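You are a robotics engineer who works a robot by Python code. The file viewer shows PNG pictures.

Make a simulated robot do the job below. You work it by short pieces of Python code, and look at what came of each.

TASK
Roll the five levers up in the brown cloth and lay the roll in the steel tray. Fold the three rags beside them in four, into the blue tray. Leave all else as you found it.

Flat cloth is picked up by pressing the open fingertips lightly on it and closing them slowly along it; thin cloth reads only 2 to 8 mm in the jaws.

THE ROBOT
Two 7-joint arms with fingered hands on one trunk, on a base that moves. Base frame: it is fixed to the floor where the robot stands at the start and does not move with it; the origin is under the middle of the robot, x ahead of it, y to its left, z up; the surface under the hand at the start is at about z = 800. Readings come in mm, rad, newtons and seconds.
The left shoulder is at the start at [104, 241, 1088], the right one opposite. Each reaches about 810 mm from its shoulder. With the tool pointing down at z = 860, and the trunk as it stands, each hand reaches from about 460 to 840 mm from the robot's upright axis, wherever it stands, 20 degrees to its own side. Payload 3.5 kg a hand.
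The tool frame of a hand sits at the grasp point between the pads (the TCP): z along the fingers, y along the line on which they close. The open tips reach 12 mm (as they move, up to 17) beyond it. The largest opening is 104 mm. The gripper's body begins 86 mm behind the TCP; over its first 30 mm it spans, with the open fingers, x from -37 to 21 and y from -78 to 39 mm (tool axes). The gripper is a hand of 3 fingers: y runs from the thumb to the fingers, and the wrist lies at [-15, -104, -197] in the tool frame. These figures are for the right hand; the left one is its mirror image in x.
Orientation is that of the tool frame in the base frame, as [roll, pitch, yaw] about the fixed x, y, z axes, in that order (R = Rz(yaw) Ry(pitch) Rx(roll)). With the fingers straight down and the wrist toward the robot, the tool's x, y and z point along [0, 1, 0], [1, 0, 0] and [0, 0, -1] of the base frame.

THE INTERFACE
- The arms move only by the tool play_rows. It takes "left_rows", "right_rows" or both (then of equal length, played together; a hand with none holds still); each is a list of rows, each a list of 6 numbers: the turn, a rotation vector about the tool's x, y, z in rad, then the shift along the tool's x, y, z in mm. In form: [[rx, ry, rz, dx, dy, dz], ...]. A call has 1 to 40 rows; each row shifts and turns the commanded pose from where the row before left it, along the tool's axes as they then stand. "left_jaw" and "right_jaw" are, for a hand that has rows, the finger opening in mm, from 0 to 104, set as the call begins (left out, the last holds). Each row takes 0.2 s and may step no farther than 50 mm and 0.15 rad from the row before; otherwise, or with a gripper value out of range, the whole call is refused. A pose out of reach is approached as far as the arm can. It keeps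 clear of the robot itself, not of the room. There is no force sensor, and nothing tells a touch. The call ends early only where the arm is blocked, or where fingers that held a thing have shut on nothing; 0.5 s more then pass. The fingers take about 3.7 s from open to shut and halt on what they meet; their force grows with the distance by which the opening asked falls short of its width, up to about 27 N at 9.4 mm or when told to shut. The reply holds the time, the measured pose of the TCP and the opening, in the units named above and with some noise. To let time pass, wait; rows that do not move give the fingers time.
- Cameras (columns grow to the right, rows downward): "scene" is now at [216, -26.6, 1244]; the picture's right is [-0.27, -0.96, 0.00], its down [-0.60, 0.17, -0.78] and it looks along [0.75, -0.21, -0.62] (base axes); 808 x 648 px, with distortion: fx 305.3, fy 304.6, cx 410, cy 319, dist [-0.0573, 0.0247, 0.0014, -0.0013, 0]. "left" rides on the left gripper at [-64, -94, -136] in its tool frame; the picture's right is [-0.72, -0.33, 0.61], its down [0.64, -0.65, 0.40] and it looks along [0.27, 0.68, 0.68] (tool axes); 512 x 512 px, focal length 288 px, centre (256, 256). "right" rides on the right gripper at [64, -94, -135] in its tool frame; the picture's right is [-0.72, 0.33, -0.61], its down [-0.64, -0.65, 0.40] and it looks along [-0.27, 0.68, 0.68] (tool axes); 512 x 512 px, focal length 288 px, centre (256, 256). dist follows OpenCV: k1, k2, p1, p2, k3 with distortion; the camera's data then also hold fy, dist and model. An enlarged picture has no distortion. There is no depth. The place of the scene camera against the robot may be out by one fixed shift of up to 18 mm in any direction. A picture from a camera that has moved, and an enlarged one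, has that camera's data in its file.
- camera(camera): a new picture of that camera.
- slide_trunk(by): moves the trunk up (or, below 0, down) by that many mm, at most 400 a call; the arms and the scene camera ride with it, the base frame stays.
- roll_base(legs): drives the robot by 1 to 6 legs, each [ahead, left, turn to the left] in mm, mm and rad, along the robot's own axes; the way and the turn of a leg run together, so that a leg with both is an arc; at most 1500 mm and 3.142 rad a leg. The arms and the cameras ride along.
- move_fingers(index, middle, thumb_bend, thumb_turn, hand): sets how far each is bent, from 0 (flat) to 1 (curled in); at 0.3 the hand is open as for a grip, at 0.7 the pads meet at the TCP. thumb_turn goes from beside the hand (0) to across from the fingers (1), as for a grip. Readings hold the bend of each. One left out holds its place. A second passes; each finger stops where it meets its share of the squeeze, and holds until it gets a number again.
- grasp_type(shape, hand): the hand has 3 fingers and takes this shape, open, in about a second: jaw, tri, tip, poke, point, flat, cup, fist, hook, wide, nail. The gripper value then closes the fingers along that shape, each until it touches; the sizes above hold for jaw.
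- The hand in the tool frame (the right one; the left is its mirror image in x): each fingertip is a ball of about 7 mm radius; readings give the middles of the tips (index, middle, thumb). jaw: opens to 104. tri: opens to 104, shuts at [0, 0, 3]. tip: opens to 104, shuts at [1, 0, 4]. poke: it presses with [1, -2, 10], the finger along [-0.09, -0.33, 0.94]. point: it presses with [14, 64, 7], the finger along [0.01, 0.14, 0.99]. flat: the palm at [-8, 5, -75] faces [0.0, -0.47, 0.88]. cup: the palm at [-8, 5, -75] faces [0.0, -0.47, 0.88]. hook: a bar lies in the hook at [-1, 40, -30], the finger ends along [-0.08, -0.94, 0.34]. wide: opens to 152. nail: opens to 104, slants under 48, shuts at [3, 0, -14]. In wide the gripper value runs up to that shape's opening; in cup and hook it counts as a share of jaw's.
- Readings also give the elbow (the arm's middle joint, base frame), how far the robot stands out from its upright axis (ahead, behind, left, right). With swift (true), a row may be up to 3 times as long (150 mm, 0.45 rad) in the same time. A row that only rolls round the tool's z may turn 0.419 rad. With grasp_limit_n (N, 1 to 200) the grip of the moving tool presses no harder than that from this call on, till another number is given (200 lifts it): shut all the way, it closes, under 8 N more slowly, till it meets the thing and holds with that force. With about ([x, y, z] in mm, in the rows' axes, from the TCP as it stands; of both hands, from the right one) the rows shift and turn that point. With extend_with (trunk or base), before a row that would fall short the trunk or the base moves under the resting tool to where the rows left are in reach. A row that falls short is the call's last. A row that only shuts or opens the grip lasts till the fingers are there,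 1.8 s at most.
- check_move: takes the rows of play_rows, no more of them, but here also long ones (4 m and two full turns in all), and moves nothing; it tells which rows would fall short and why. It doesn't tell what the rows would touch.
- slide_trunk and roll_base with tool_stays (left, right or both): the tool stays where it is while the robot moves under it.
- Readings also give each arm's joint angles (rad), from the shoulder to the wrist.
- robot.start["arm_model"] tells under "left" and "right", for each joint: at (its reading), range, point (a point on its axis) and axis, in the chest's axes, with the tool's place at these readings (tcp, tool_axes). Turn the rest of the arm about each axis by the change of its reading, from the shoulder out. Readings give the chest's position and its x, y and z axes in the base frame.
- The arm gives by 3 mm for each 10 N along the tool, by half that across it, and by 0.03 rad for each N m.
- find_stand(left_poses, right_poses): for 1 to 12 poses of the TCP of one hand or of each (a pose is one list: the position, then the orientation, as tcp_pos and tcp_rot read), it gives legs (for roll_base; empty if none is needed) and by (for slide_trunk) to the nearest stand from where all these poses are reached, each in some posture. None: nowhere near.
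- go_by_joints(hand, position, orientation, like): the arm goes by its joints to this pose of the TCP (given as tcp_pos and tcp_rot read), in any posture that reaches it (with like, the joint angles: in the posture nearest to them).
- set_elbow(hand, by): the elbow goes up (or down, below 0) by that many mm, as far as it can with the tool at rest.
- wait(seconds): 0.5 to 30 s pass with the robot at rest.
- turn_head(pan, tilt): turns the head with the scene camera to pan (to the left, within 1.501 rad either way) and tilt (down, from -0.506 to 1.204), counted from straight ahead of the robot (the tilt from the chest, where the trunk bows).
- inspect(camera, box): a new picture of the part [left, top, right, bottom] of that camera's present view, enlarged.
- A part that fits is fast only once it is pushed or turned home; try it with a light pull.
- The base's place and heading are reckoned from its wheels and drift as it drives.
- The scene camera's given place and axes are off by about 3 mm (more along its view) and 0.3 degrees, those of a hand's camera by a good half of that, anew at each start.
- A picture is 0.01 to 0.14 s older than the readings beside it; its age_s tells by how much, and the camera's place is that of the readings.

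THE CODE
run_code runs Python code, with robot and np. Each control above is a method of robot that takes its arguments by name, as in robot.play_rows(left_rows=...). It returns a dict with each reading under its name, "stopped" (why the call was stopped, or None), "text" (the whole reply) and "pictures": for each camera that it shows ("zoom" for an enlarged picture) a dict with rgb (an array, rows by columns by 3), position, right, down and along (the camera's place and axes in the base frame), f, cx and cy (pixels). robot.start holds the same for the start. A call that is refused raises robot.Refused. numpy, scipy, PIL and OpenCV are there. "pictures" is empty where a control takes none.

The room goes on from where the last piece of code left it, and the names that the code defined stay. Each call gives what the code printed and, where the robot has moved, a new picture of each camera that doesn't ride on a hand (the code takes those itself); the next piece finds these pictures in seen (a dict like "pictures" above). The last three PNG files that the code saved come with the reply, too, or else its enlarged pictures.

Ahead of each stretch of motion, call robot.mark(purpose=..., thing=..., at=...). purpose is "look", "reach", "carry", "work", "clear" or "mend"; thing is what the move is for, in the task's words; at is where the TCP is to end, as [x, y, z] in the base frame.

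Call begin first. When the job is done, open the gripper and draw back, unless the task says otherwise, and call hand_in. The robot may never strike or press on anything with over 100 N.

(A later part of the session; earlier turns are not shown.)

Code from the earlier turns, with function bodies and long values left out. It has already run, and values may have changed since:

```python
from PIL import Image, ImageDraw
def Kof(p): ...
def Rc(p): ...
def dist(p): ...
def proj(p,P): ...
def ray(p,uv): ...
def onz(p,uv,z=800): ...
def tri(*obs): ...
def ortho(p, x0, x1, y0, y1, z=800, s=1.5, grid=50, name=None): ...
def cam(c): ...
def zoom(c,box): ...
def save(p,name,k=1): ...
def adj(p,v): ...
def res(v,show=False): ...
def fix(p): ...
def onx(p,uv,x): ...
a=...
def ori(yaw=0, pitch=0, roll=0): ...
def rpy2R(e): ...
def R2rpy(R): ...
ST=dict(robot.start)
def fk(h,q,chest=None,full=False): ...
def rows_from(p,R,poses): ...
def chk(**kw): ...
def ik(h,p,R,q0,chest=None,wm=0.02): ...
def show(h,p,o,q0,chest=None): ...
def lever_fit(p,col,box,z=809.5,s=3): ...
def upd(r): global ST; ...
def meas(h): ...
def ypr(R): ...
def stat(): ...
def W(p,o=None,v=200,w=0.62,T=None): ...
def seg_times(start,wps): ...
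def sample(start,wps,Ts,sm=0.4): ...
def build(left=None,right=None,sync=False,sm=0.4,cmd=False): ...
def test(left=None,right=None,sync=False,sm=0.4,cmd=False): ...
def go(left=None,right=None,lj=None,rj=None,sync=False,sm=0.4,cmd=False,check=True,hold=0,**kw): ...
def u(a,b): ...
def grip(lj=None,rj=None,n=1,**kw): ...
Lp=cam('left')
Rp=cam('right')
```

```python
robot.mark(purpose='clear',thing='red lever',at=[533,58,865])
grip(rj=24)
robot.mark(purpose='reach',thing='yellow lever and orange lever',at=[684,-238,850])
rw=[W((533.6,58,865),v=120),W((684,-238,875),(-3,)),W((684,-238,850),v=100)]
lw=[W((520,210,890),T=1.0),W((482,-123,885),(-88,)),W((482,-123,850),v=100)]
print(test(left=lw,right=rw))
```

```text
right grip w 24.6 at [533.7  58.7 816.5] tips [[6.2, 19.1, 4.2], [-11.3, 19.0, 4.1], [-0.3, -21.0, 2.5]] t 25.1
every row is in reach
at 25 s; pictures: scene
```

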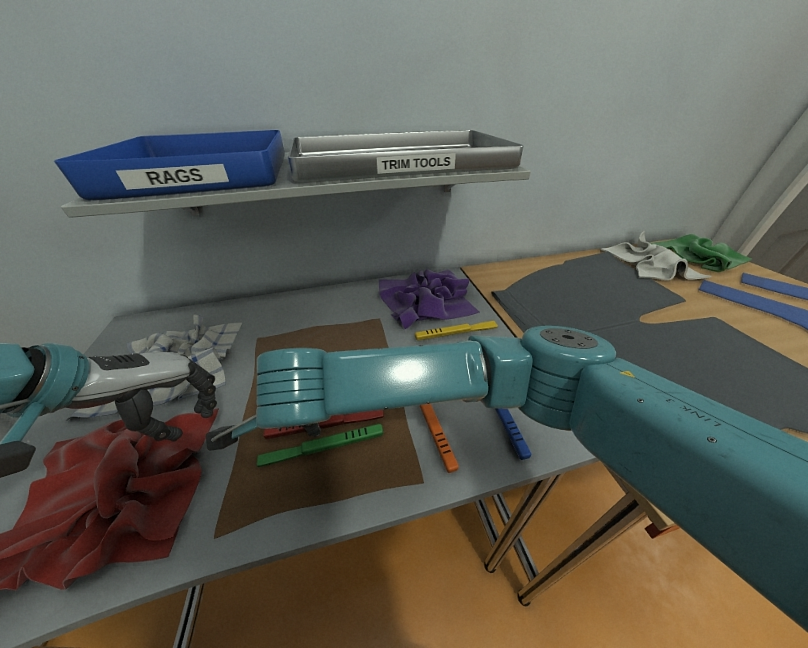

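```python
go(left=lw,right=rw,lj=33,rj=33)
Lp=cam('left');Rp=cam('right')
ortho(Lp,380,620,-200,-50,z=813,s=3,grid=20,name='o1.png');ortho(Rp,620,760,-360,-120,z=813,s=3,grid=20,name='o2.png')
```

```text
left at [ 480.3 -122.6  848.1] [-88.2  -0.3   0.4] err [-1.7  0.4 -1.9] w 34.1 tips [[-5.6, 23.7, 4.5], [10.7, 23.3, 2.5], [0.2, -24.0, 2.8]]
right at [ 683.2 -238.7  850.1] [-2.9 -0.2 -0.1] err [-0.8 -0.7  0.1] w 31.9 tips [[5.5, 23.0, 3.0], [-11.5, 23.0, 3.7], [-0.7, -24.0, 3.1]]
["left joints allow a turn about the tool's z of: [1.047, -2.269]", "right joints allow a turn about the tool's z of: [1.571, -1.396]"]
at 29 s; pictures: scene, o1.png, o2.png
```

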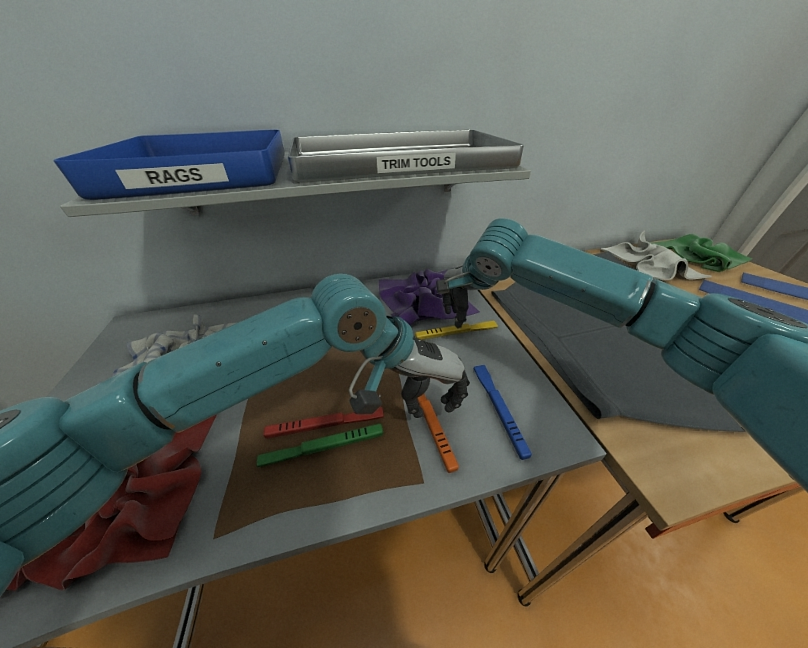

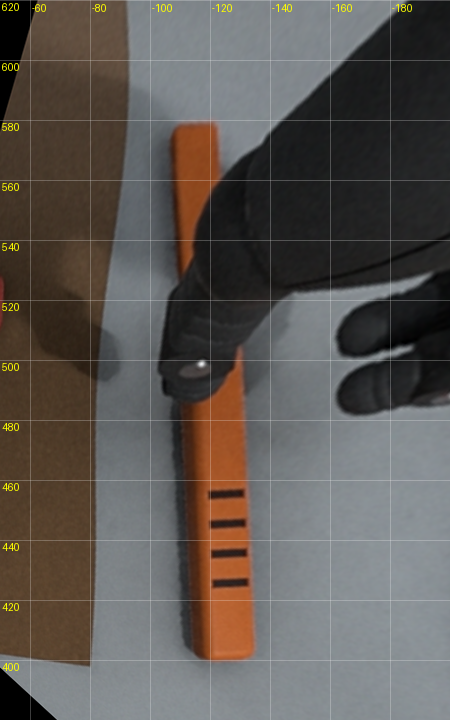

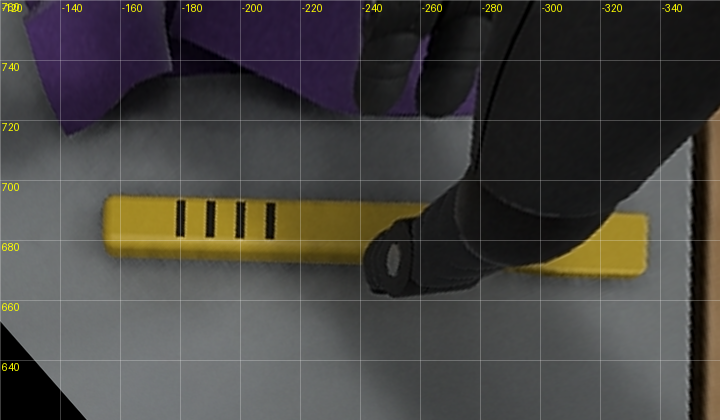

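```python
robot.mark(purpose='reach',thing='orange lever and yellow lever',at=[484,-123.7,813.5])
go(left=[W((484,-123.7,813.5),(-87,),v=60)],right=[W((685.6,-238,813.5),(-1.7,),v=60)],sync=True)
grip(lj=0,rj=0,grasp_limit_n=10)
def gc(h):
    t=np.array(ST[h+'_fingertips']);return ((t[0,1]+t[1,1])/2+t[2,1])/2, (t[0,1]+t[1,1])/2-t[2,1]-14
print(gc('left'),gc('right'))
assert gc('left')[1]>9 and gc('right')[1]>9
robot.mark(purpose='carry',thing='orange lever',at=[567,42,816])
xo=565-gc('left')[0]
go(left=[W((484,-123.7,865),v=120),W((xo,42.5,865),(-1,)),W((xo,42.5,832),v=120),W((xo,42.5,816),v=50)],right=[W((685.6,-238,860),v=100),W((640,-238,875))])
Lp=cam('left');save(Lp,'l.png',1.5);ortho(Lp,440,640,-100,200,z=814,s=3,grid=20,name='o1.png')
```

```text
left at [ 484.1 -123.4  814. ] [-86.9  -0.    0. ] err [0.1 0.3 0.5] w 34.1 tips [[-5.6, 23.7, 4.5], [10.7, 23.3, 2.5], [0.2, -24.0, 2.8]]
right at [ 685.4 -238.7  814.3] [-2.   0.2 -0.3] err [-0.2 -0.7  0.8] w 31.9 tips [[5.5, 23.0, 3.0], [-11.5, 23.0, 3.7], [-0.7, -24.0, 3.1]]
["left joints allow a turn about the tool's z of: [1.047, -2.269]", "right joints allow a turn about the tool's z of: [1.396, -1.222]"]
left grip w 14.3 at [ 484.2 -123.6  814.2] tips [[-6.2, 11.1, 4.0], [10.7, 12.6, 3.8], [0.0, -17.7, 3.0]] t 32.5
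right grip w 12.3 at [ 685.5 -238.6  814.3] tips [[7.6, 11.7, 3.1], [-12.0, 13.8, 3.9], [-0.3, -15.4, 3.2]] t 32.5
(np.float64(-2.925), np.float64(15.549999999999997)) (np.float64(-1.3250000000000002), np.float64(14.149999999999999))
left at [568.3  42.5 815. ] [-0.9 -0.3  0. ] err [ 0.4  0.  -1. ] w 12.5 tips [[-5.2, 11.1, 3.5], [10.8, 11.6, 3.8], [0.0, -17.7, 3.0]]
right at [ 639.9 -238.1  874.7] [-2.   0.2 -0.3] err [-0.1 -0.1 -0.3] w 12.1 tips [[7.6, 11.7, 3.1], [-10.8, 13.5, 4.0], [0.3, -14.9, 1.9]]
["left joints allow a turn about the tool's z of: [2.443, -1.92]", "right joints allow a turn about the tool's z of: [1.92, -1.745]"]
at 37 s; pictures: scene, l.png, o1.png
```

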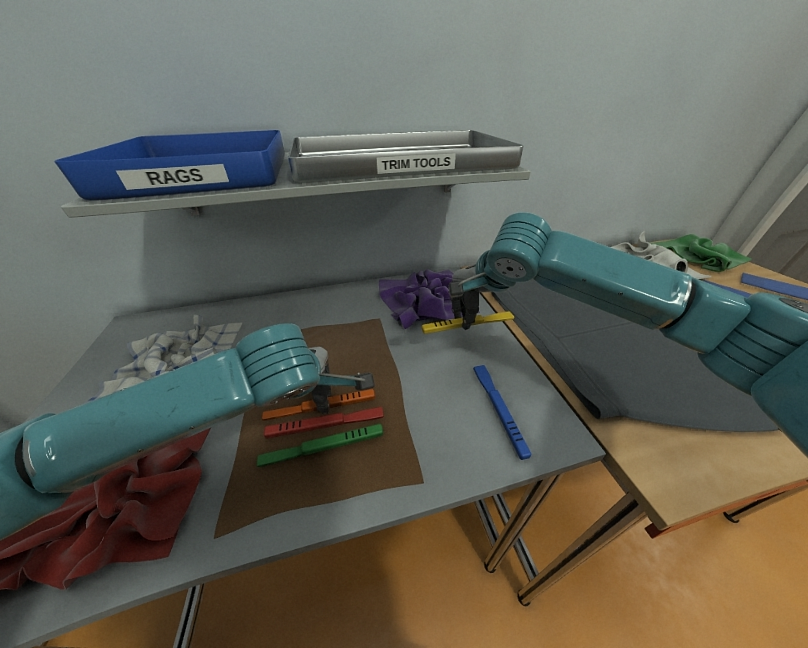

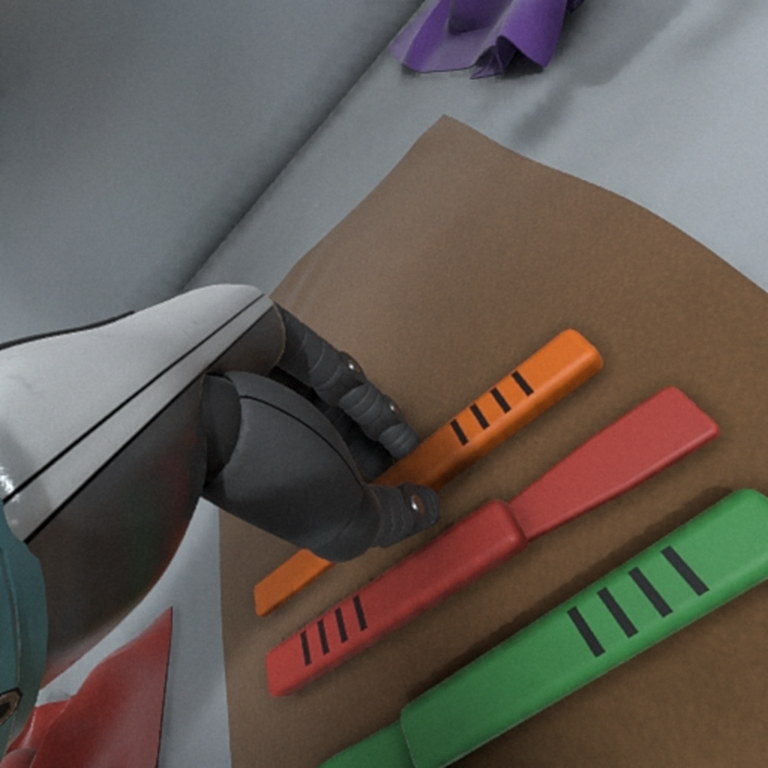

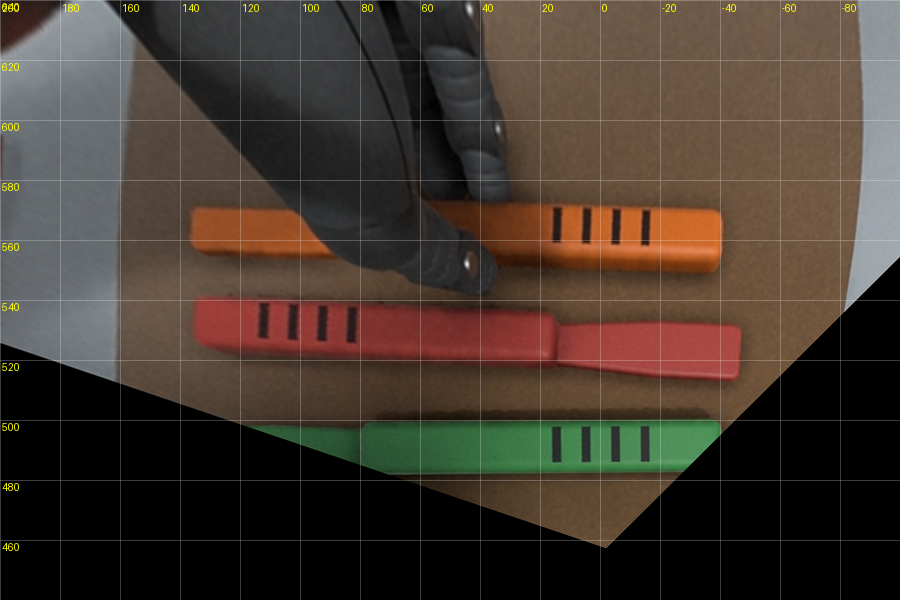

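```python
robot.mark(purpose='work',thing='three levers, sliding them together',at=[527.5,40,815])
grip(lj=24)
go(left=[W((568,42.5,836),v=100)],sm=0.2)
go(left=[W((527.5,40,838),(-0.5,),T=2.0),W((527.5,40,815),v=50)],lj=104)
Lp=cam('left');save(Lp,'l0.png',1.5)
grip(lj=78,grasp_limit_n=5)
Lp=cam('left');save(Lp,'l.png',1.5)
```

```text
left grip w 24.0 at [568.1  42.5 814.8] tips [[-5.0, 19.2, 3.9], [11.3, 18.7, 3.8], [-0.3, -21.1, 1.8]] t 38.2
left at [567.2  42.7 836.2] [-1.  -0.3  0. ] err [-0.8  0.2  0.2] w 23.5 tips [[-5.0, 19.2, 3.9], [11.3, 18.7, 3.8], [-0.3, -20.1, 2.8]]
["left joints allow a turn about the tool's z of: [2.443, -1.92]"]
left at [527.5  39.4 815.1] [-0.6 -0.  -0.1] err [ 0.  -0.6  0.1] w 98.8 tips [[-5.8, 58.4, 3.5], [11.3, 58.4, 4.1], [-0.6, -59.8, 1.3]]
["left joints allow a turn about the tool's z of: [3.84, -1.92]"]
left grip w 77.0 at [527.5  39.3 815.4] tips [[-5.9, 45.8, 4.2], [11.1, 46.4, 4.4], [0.3, -46.6, 3.0]] t 43.9
at 44 s; pictures: scene, l0.png, l.png
```

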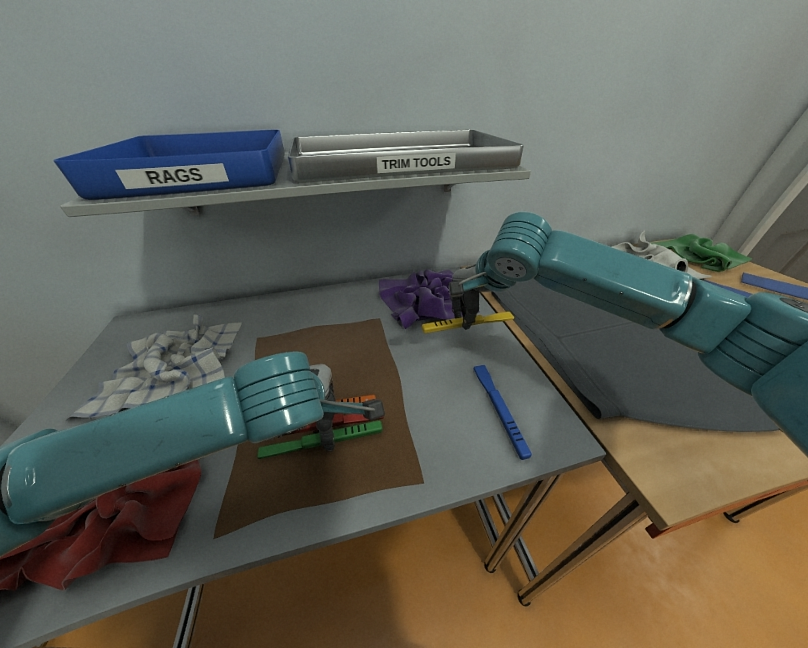

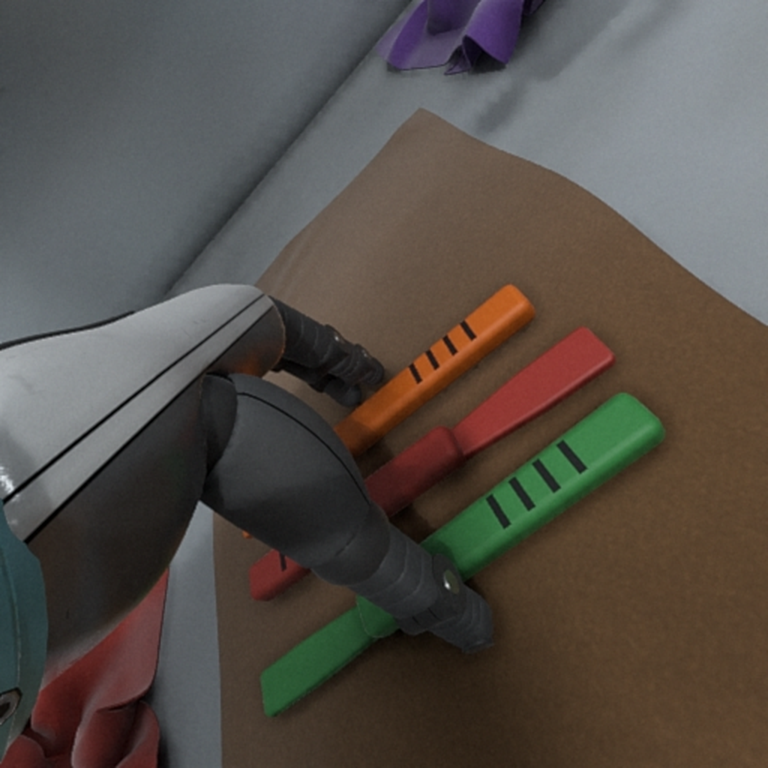

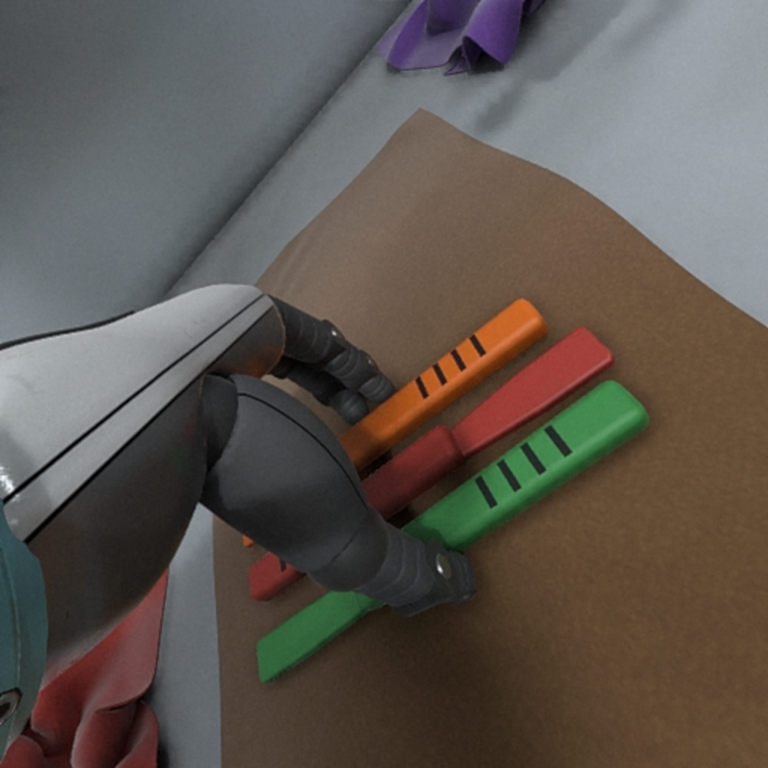

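```python
grip(lj=53)
Lp=cam('left');save(Lp,'l.png',1.5)
robot.mark(purpose='clear',thing='three levers',at=[500,215,890])
grip(lj=64)
go(left=[W((527.5,40,862),v=120),W((500,215,890),(-10,))],lj=40 if False else None)
Zs=fix(zoom('scene',[200,330,440,520]));save(Zs,'z.png');ortho(Zs,440,640,-100,200,z=813,s=3,grid=20,name='o1.png')
```

```text
left grip w 53.0 at [527.5  39.3 815.5] tips [[-5.8, 33.1, 4.1], [11.2, 33.8, 4.3], [0.2, -35.3, 3.5]] t 45.4
left grip w 65.6 at [527.5  39.3 815.4] tips [[-5.9, 39.1, 3.4], [10.8, 38.4, 3.9], [0.2, -41.9, 3.0]] t 46.2
left at [499.1 215.6 889.7] [-9.8  0.2 -0.3] err [-0.9  0.6 -0.3] w 65.3 tips [[-5.9, 39.1, 3.4], [10.8, 38.4, 3.9], [0.6, -40.3, 3.6]]
["left joints allow a turn about the tool's z of: [3.84, -1.92]"]
at 48 s; pictures: scene, l.png, z.png, o1.png
```

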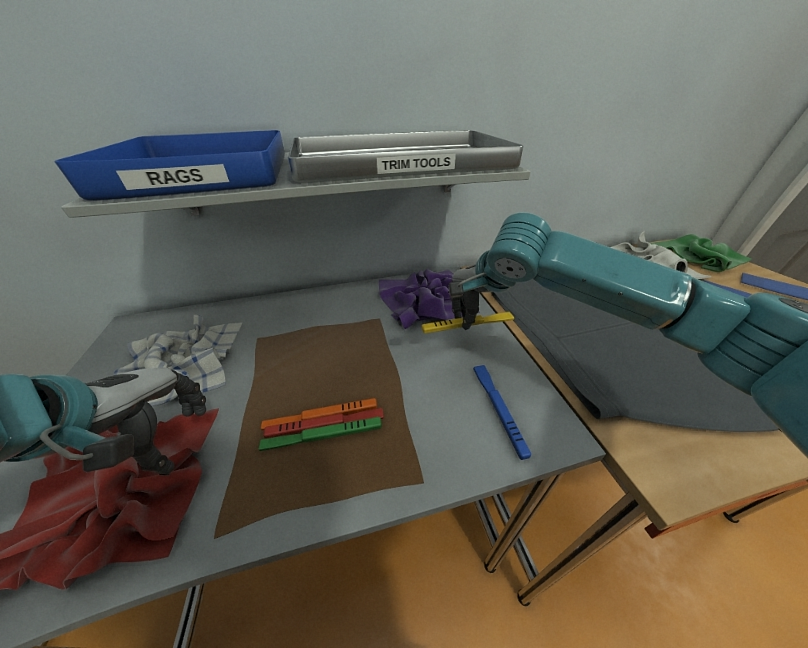

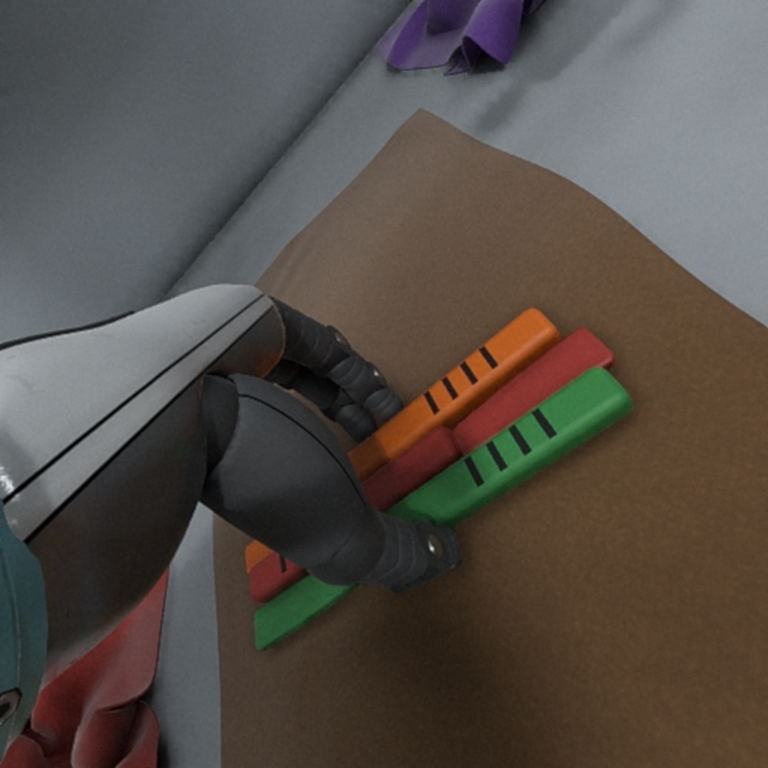

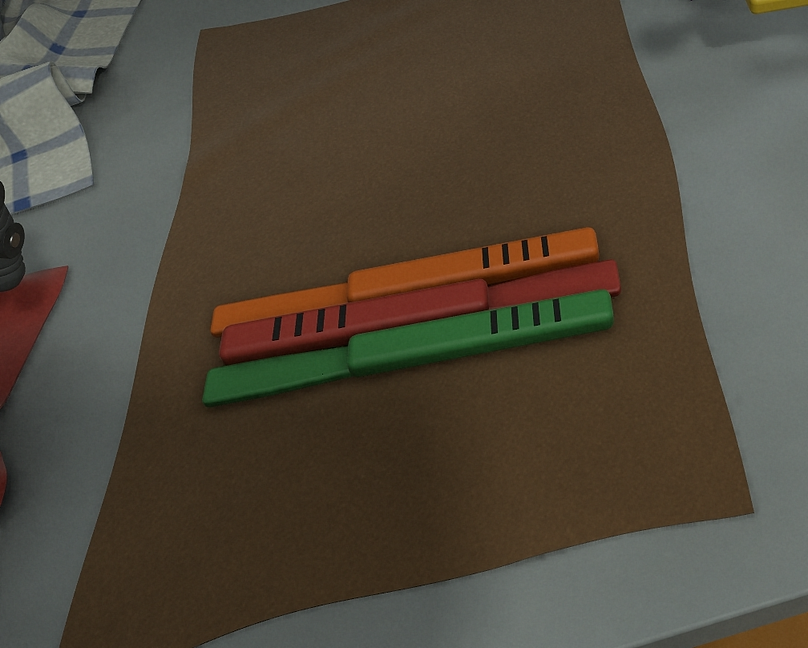

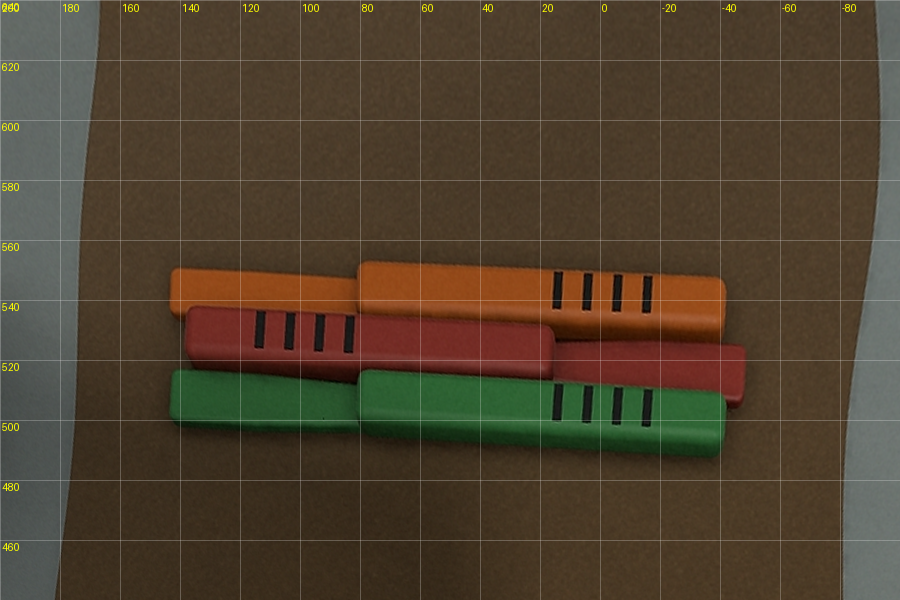

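```python
Rp=cam('right');p,R=meas('right');print(p,ypr(R))
save(Rp,'r.png',1.5)
ortho(Rp,580,700,-360,-120,z=p[2]-1.5,s=3,grid=20,name='o2.png')
```

```text
[ 639.8 -238.1  874.6] [-2.   0.2 -0.3]
at 48 s; pictures: r.png, o2.png
```

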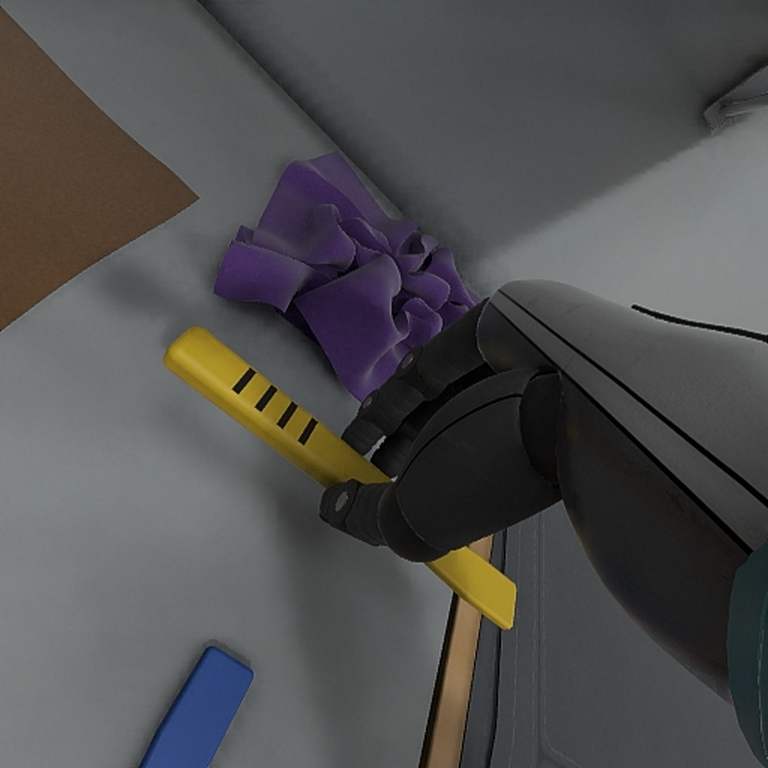

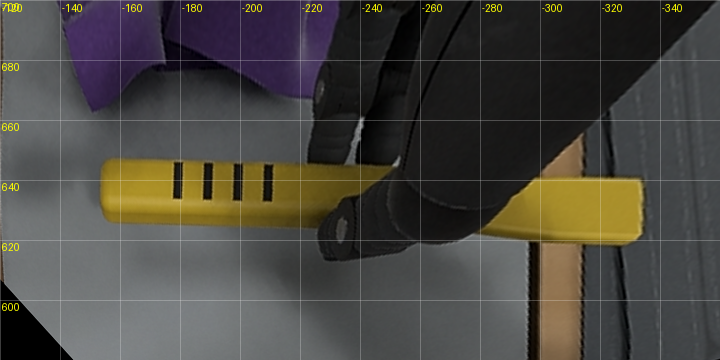

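```python
robot.mark(purpose='carry',thing='yellow lever',at=[544.5,56,829])
go(right=[W((544.5,56,875),(-3,)),W((544.5,56,843),v=120),W((544.5,56,829),v=45)])
Rp=cam('right');save(Rp,'r.png',1.5)
```

```text
right at [544.   56.3 830.8] [-2.9  0.   0.5] err [-0.5  0.3  1.8] w 12.5 tips [[6.3, 12.1, 4.6], [-10.8, 13.5, 4.0], [1.1, -14.8, 2.8]]
["right joints allow a turn about the tool's z of: [1.222, -2.443]"]
at 51 s; pictures: scene, r.png
```

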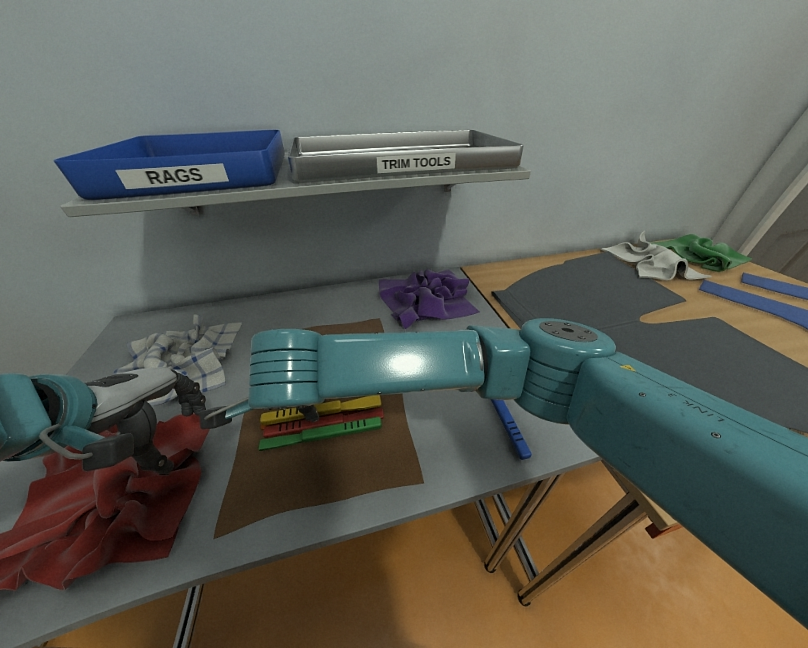

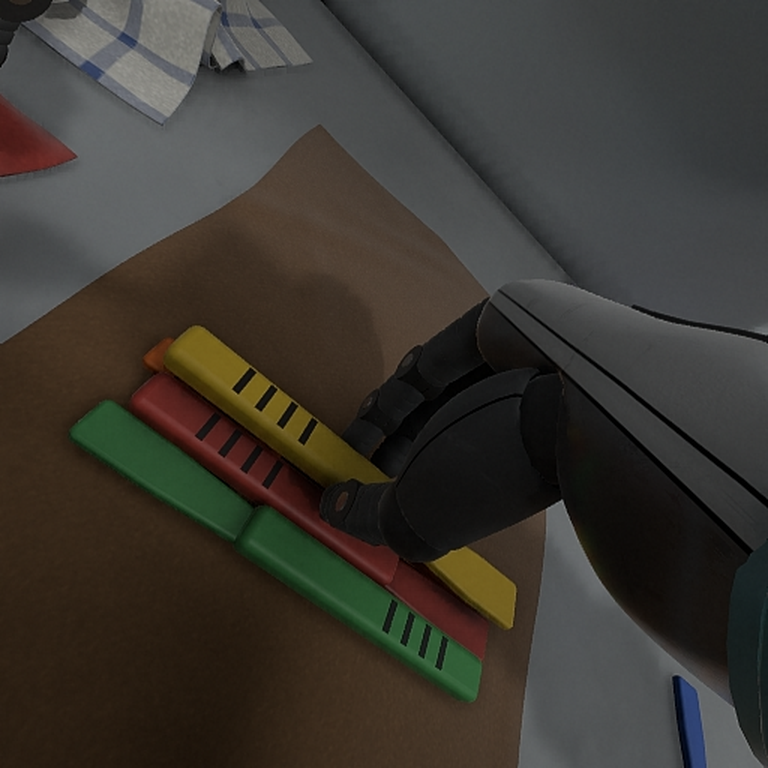

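```python
robot.mark(purpose='clear',thing='yellow lever',at=[544,56,875])
grip(rj=24)
robot.mark(purpose='reach',thing='blue lever',at=[469,-244,813.5])
go(right=[W((544.5,56,875),v=120),W((469,-244,875),(86,)),W((469,-244,845),v=100)],rj=33,cmd=True)
Rp=cam('right');ortho(Rp,370,600,-310,-180,z=813,s=3,grid=20,name='o2.png')
Zs=fix(zoom('scene',[200,330,440,520]));save(Zs,'z.png')
```

```text
right grip w 21.8 at [544.   56.3 830.7] tips [[6.4, 19.7, 4.2], [-10.8, 19.1, 3.4], [-0.1, -20.9, 2.7]] t 52.5
right at [ 468.8 -244.1  845. ] [86.2  0.5  0. ] err [-0.2 -0.1  0. ] w 30.1 tips [[5.9, 23.6, 4.3], [-11.5, 23.6, 3.9], [-0.1, -23.4, 3.3]]
["right joints allow a turn about the tool's z of: [3.142, -2.618]"]
at 57 s; pictures: scene, o2.png, z.png
```

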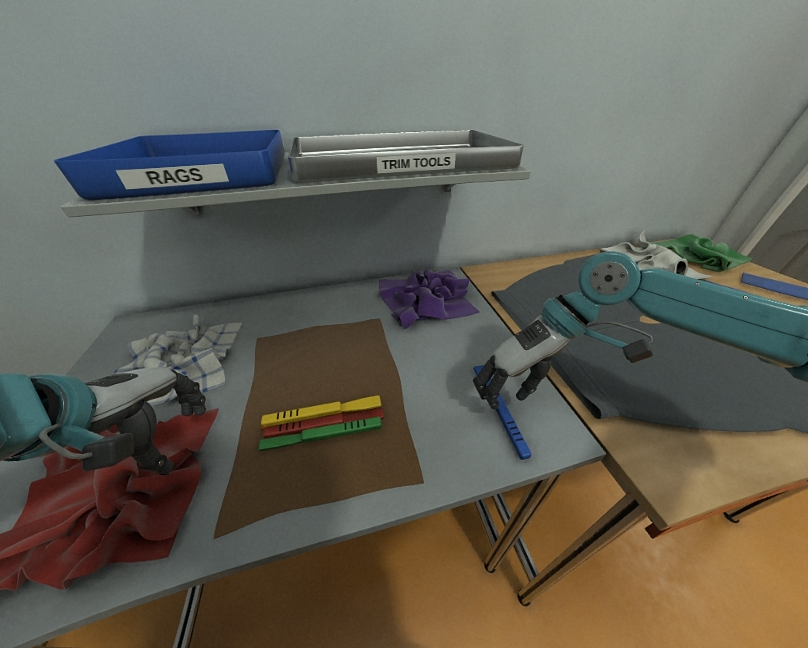

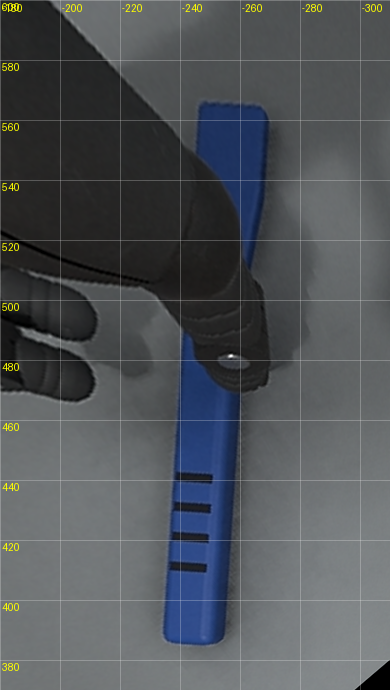

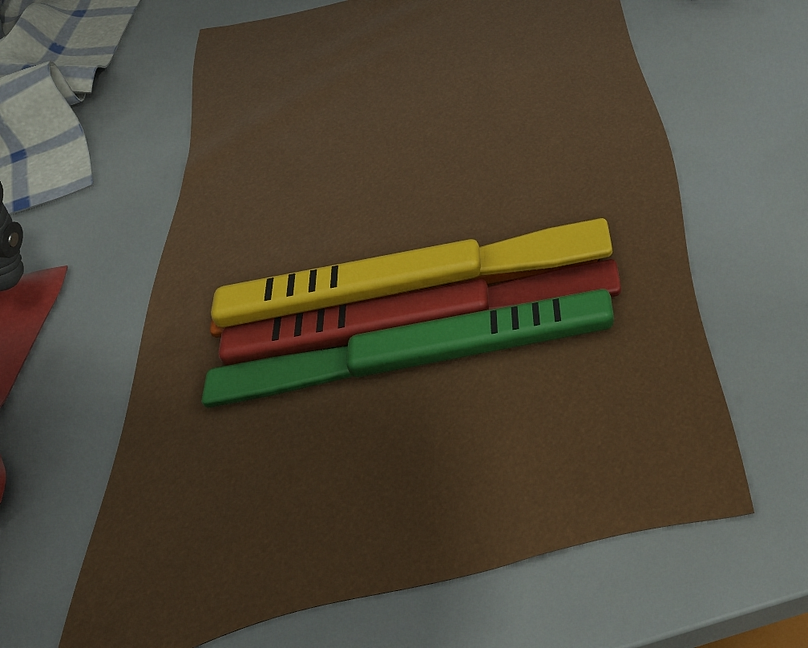

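```python
go(right=[W((469,-245.5,813.5),(86.3,),v=60)])
grip(rj=0,grasp_limit_n=10);print(gc('right'))
assert gc('right')[1]>9
xb=508.5-gc('right')[0]
robot.mark(purpose='carry',thing='blue lever',at=[xb,57,830])
go(right=[W((469,-245.5,875),v=120),W((xb,57,875),(-3,)),W((xb,57,848),v=100)])
Rp=cam('right');save(Rp,'r.png',1.5);p,R=meas('right')
ortho(Rp,460,580,-80,180,z=p[2]-1.5,s=3,grid=20,name='o2.png')
```

```text
right at [ 468.8 -245.2  813.3] [86.2 -0.1  0.1] err [-0.2  0.3 -0.2] w 30.1 tips [[5.9, 23.6, 4.3], [-11.5, 23.6, 3.9], [-0.1, -23.4, 3.3]]
["right joints allow a turn about the tool's z of: [3.142, -2.618]"]
right grip w 10.1 at [ 468.9 -245.2  813.5] tips [[6.8, 11.4, 4.5], [-11.2, 14.3, 4.1], [-0.3, -14.8, 2.7]] t 59.3
(np.float64(-0.9749999999999996), np.float64(13.650000000000002))
right at [509.6  57.2 847.4] [-3.1 -0.1  0.2] err [ 0.1  0.2 -0.6] w 9.9 tips [[5.5, 12.7, 4.6], [-11.2, 14.3, 4.1], [-0.3, -14.8, 2.7]]
["right joints allow a turn about the tool's z of: [1.396, -2.793]"]
at 64 s; pictures: scene, r.png, o2.png
```

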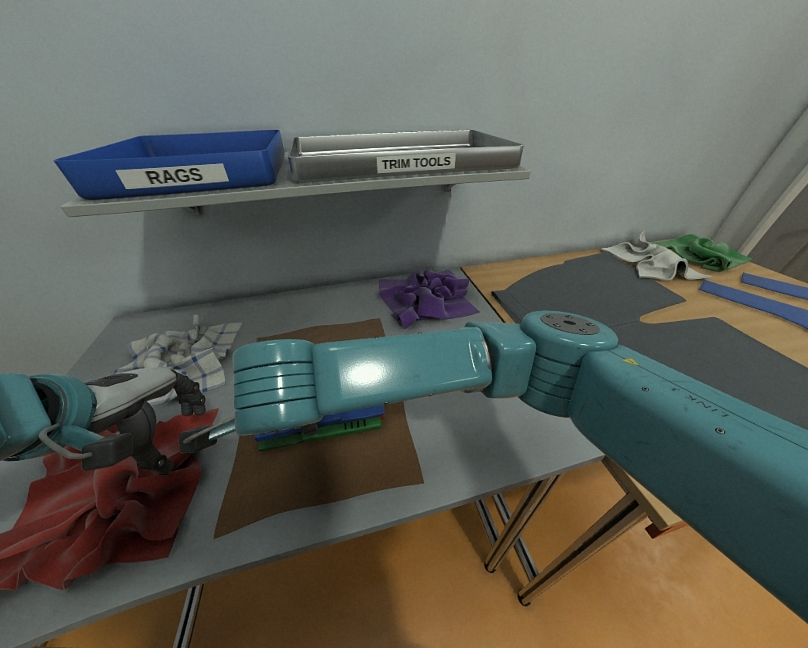

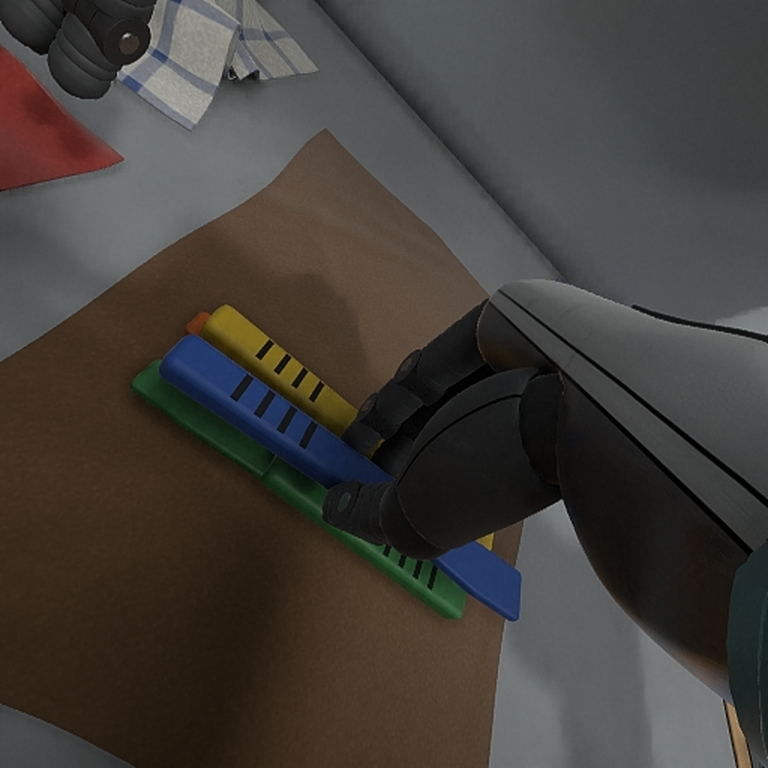

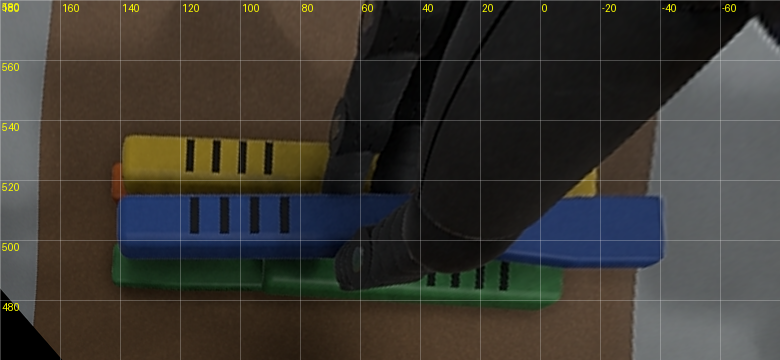

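```python
go(right=[W((510,57,830),(-5.5,),v=45)])
robot.mark(purpose='clear',thing='blue lever',at=[470,-70,880])
go(right=[W((507.5,57,830),T=0.3)],rj=20,cmd=True,sm=0.2,check=False)
Rp=cam('right');save(Rp,'r.png',1.5)
for y in (-45,-60):
  for yaw in (0,15,30):
    for x in (425,):
        print(x,y,yaw,test(right=[W((507,57,875)),W((x,y,875),(yaw,)),W((x,y,811))],left=[W((x,100-y,875),(-yaw,)),W((x,100-y,811))]))
```

```text
right at [509.9  57.1 830.3] [-5.4  0.1 -0.2] err [-0.1  0.1  0.3] w 9.9 tips [[5.5, 12.7, 4.6], [-11.2, 14.3, 4.1], [-0.3, -14.8, 2.7]]
["right joints allow a turn about the tool's z of: [1.222, -2.793]"]
right at [507.7  56.4 830.3] [-5.4  0.2 -0.2] err [ 0.2 -0.6  0.3] w 18.5 tips [[4.8, 18.1, 4.9], [-10.8, 16.9, 3.8], [0.3, -17.4, 4.0]]
["right joints allow a turn about the tool's z of: [1.222, -2.793]"]
425 -45 0 every row is in reach
425 -45 15 every row is in reach
425 -45 30 every row is in reach
425 -60 0 left hand would fall short: row 4 (row 4: joint 4 at its end (1 is at the shoulder); short by 11.0 mm and 0.017 rad; another posture of the arm reaches the last pose; with extend_with the robot looks for a place from which the rows are in reach)
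425 -60 15 every row is in reach
425 -60 30 every row is in reach
at 66 s; pictures: scene, r.png
```

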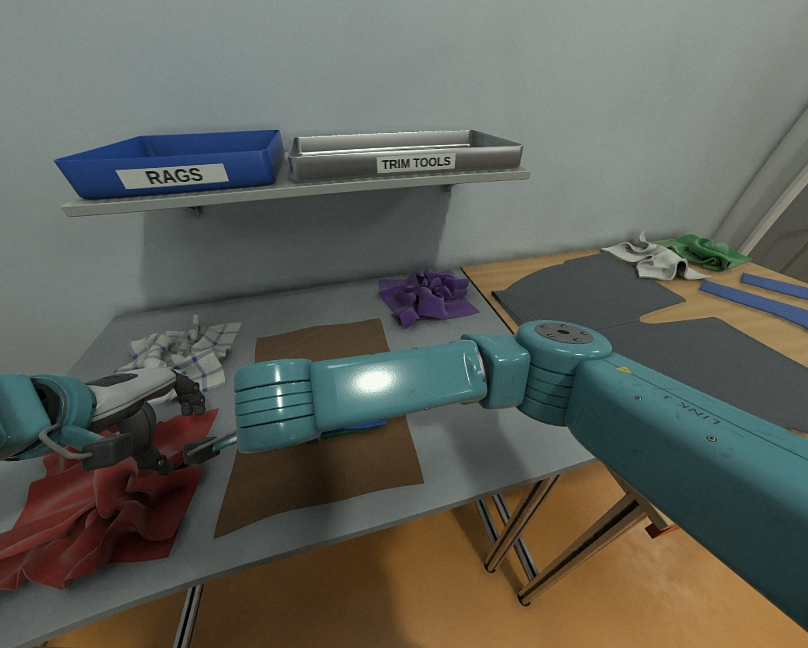

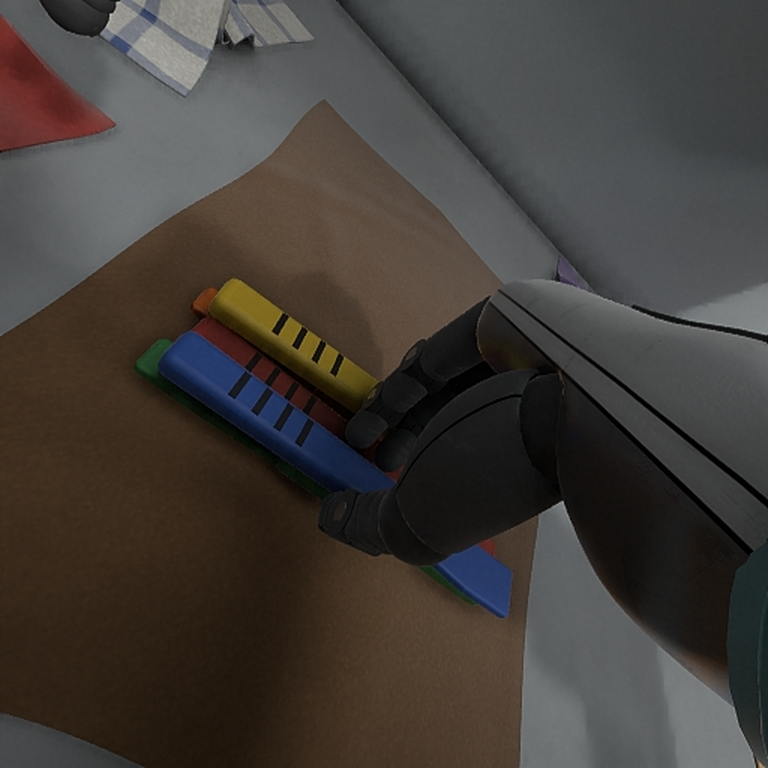

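```python
robot.mark(purpose='reach',thing='near edge of the brown cloth',at=[424,-45,840])
go(right=[W((507.5,57,868),v=120),W((424,-45,868),(8,1.5)),W((424,-45,840),v=100)],left=[W((499,215,890),T=0.6),W((427,150,870),(-10,1.5)),W((427,150,840),v=100)],lj=30)
go(right=[W(meas('right')[0],T=0.05)],rj=30,check=False,sm=0.1) if False else None
Lp=cam('left');Rp=cam('right');save(Lp,'l.png',1.5)
a=ortho(Lp,360,600,-100,230,z=801.5,s=2.4,grid=20);b=ortho(Rp,360,600,-100,230,z=801.5,s=2.4,grid=20)
def hcat(ims,name):
    I=Image.new('RGB',(sum(i.width for i in ims),max(i.height for i in ims)));x=0
    for i in ims: I.paste(i,(x,0));x+=i.width
    I.save(name)
hcat([a,b],'o1.png')
```

```text
Traceback (most recent call last):
  File "code26", line 3, in <module>
    go(right=[W((507.5,57,868),v=120),W((424,-45,868),(8,1.5)),W((424,-45,840),v=100)],left=[W((499,215,890),T=0.6),W((427,150,870),(-10,1.5)),W((427,150,840),v=100)],lj=30)
    ~~^^^^^^^^^^^^^^^^^^^^^^^^^^^^^^^^^^^^^^^^^^^^^^^^^^^^^^^^^^^^^^^^^^^^^^^^^^^^^^^^^^^^^^^^^^^^^^^^^^^^^^^^^^^^^^^^^^^^^^^^^^^^^^^^^^^^^^^^^^^^^^^^^^^^^^^^^^^^^^^^^^^^^^^
  File "code11", line 44, in go
    if 'every row is in reach' not in t: raise RuntimeError(t)
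                                         ^^^^^^^^^^^^^^^^^^^^^
RuntimeError: left hand would fall short: row 7 (row 7: joint 4 at its end (1 is at the shoulder); short by 12.0 mm and 0.0 rad; the last pose is in reach with the trunk moved by 50.0 mm; with extend_with the robot looks for a place from which the rows are in reach)
at 66 s; pictures: scene
```

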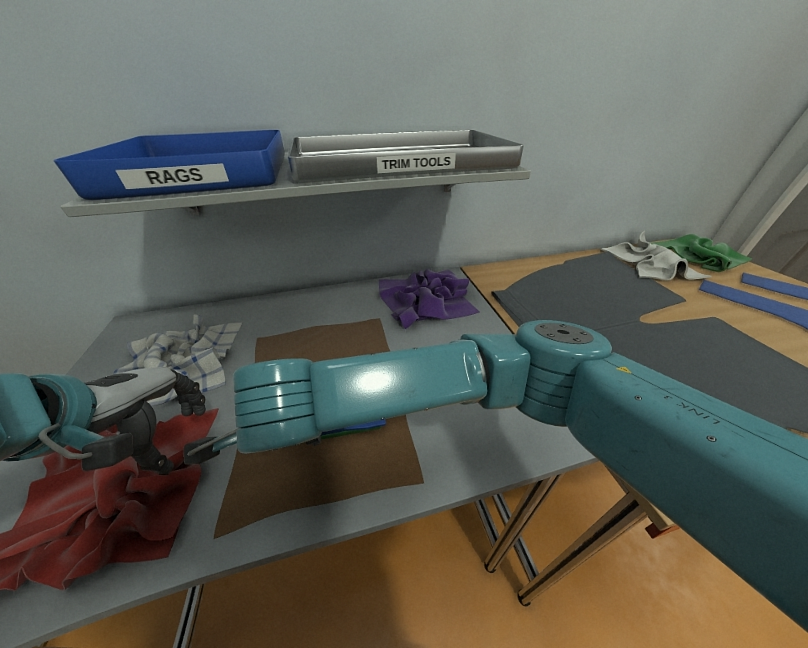

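```python
def hcat(ims,name):
    I=Image.new('RGB',(sum(i.width for i in ims),max(i.height for i in ims)));x=0
    for i in ims: I.paste(i,(x,0));x+=i.width
    I.save(name)
rw=[W((507.5,57,865),v=120),W((440,-45,860),(8,1.5)),W((424,-45,832),v=100)]
lw=[W((499,215,890),T=0.6),W((470,155,865),(-8,0)),W((428,146,832),(-8,1.5),v=100)]
print(test(left=lw+[W((428,146,810)),W((443,144,810)),W((458,144,840),(-8,-8)),W((485,144,858),(-8,-20)),W((532,144,843),(-8,-35)),W((575,144,840))],right=rw+[W((424,-45,810)),W((440,-43,810)),W((458,-43,840),(8,-8)),W((485,-43,858),(8,-20)),W((532,-43,843),(8,-35)),W((575,-43,840))]))
go(left=lw,right=rw,lj=30)
Lp=cam('left');Rp=cam('right');save(Lp,'l.png',1.5)
a=ortho(Lp,360,600,-100,230,z=801.5,s=2.4,grid=20);b=ortho(Rp,360,600,-100,230,z=801.5,s=2.4,grid=20)
hcat([a,b],'o1.png')
```

```text
every row is in reach
left at [428.9 146.1 831.8] [-8.1  1.4  0.1] err [ 0.9  0.1 -0.2] w 31.0 tips [[-6.4, 21.8, 3.7], [11.0, 21.6, 3.9], [0.3, -23.0, 3.6]]
right at [424.  -44.7 831.4] [7.9 1.4 0.1] err [ 0.   0.3 -0.6] w 18.5 tips [[5.9, 16.1, 4.0], [-10.8, 16.9, 3.8], [0.2, -17.8, 3.3]]
["left joints allow a turn about the tool's z of: [4.363, -1.396]", "right joints allow a turn about the tool's z of: [1.222, -4.538]"]
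at 69 s; pictures: scene, l.png, o1.png
```

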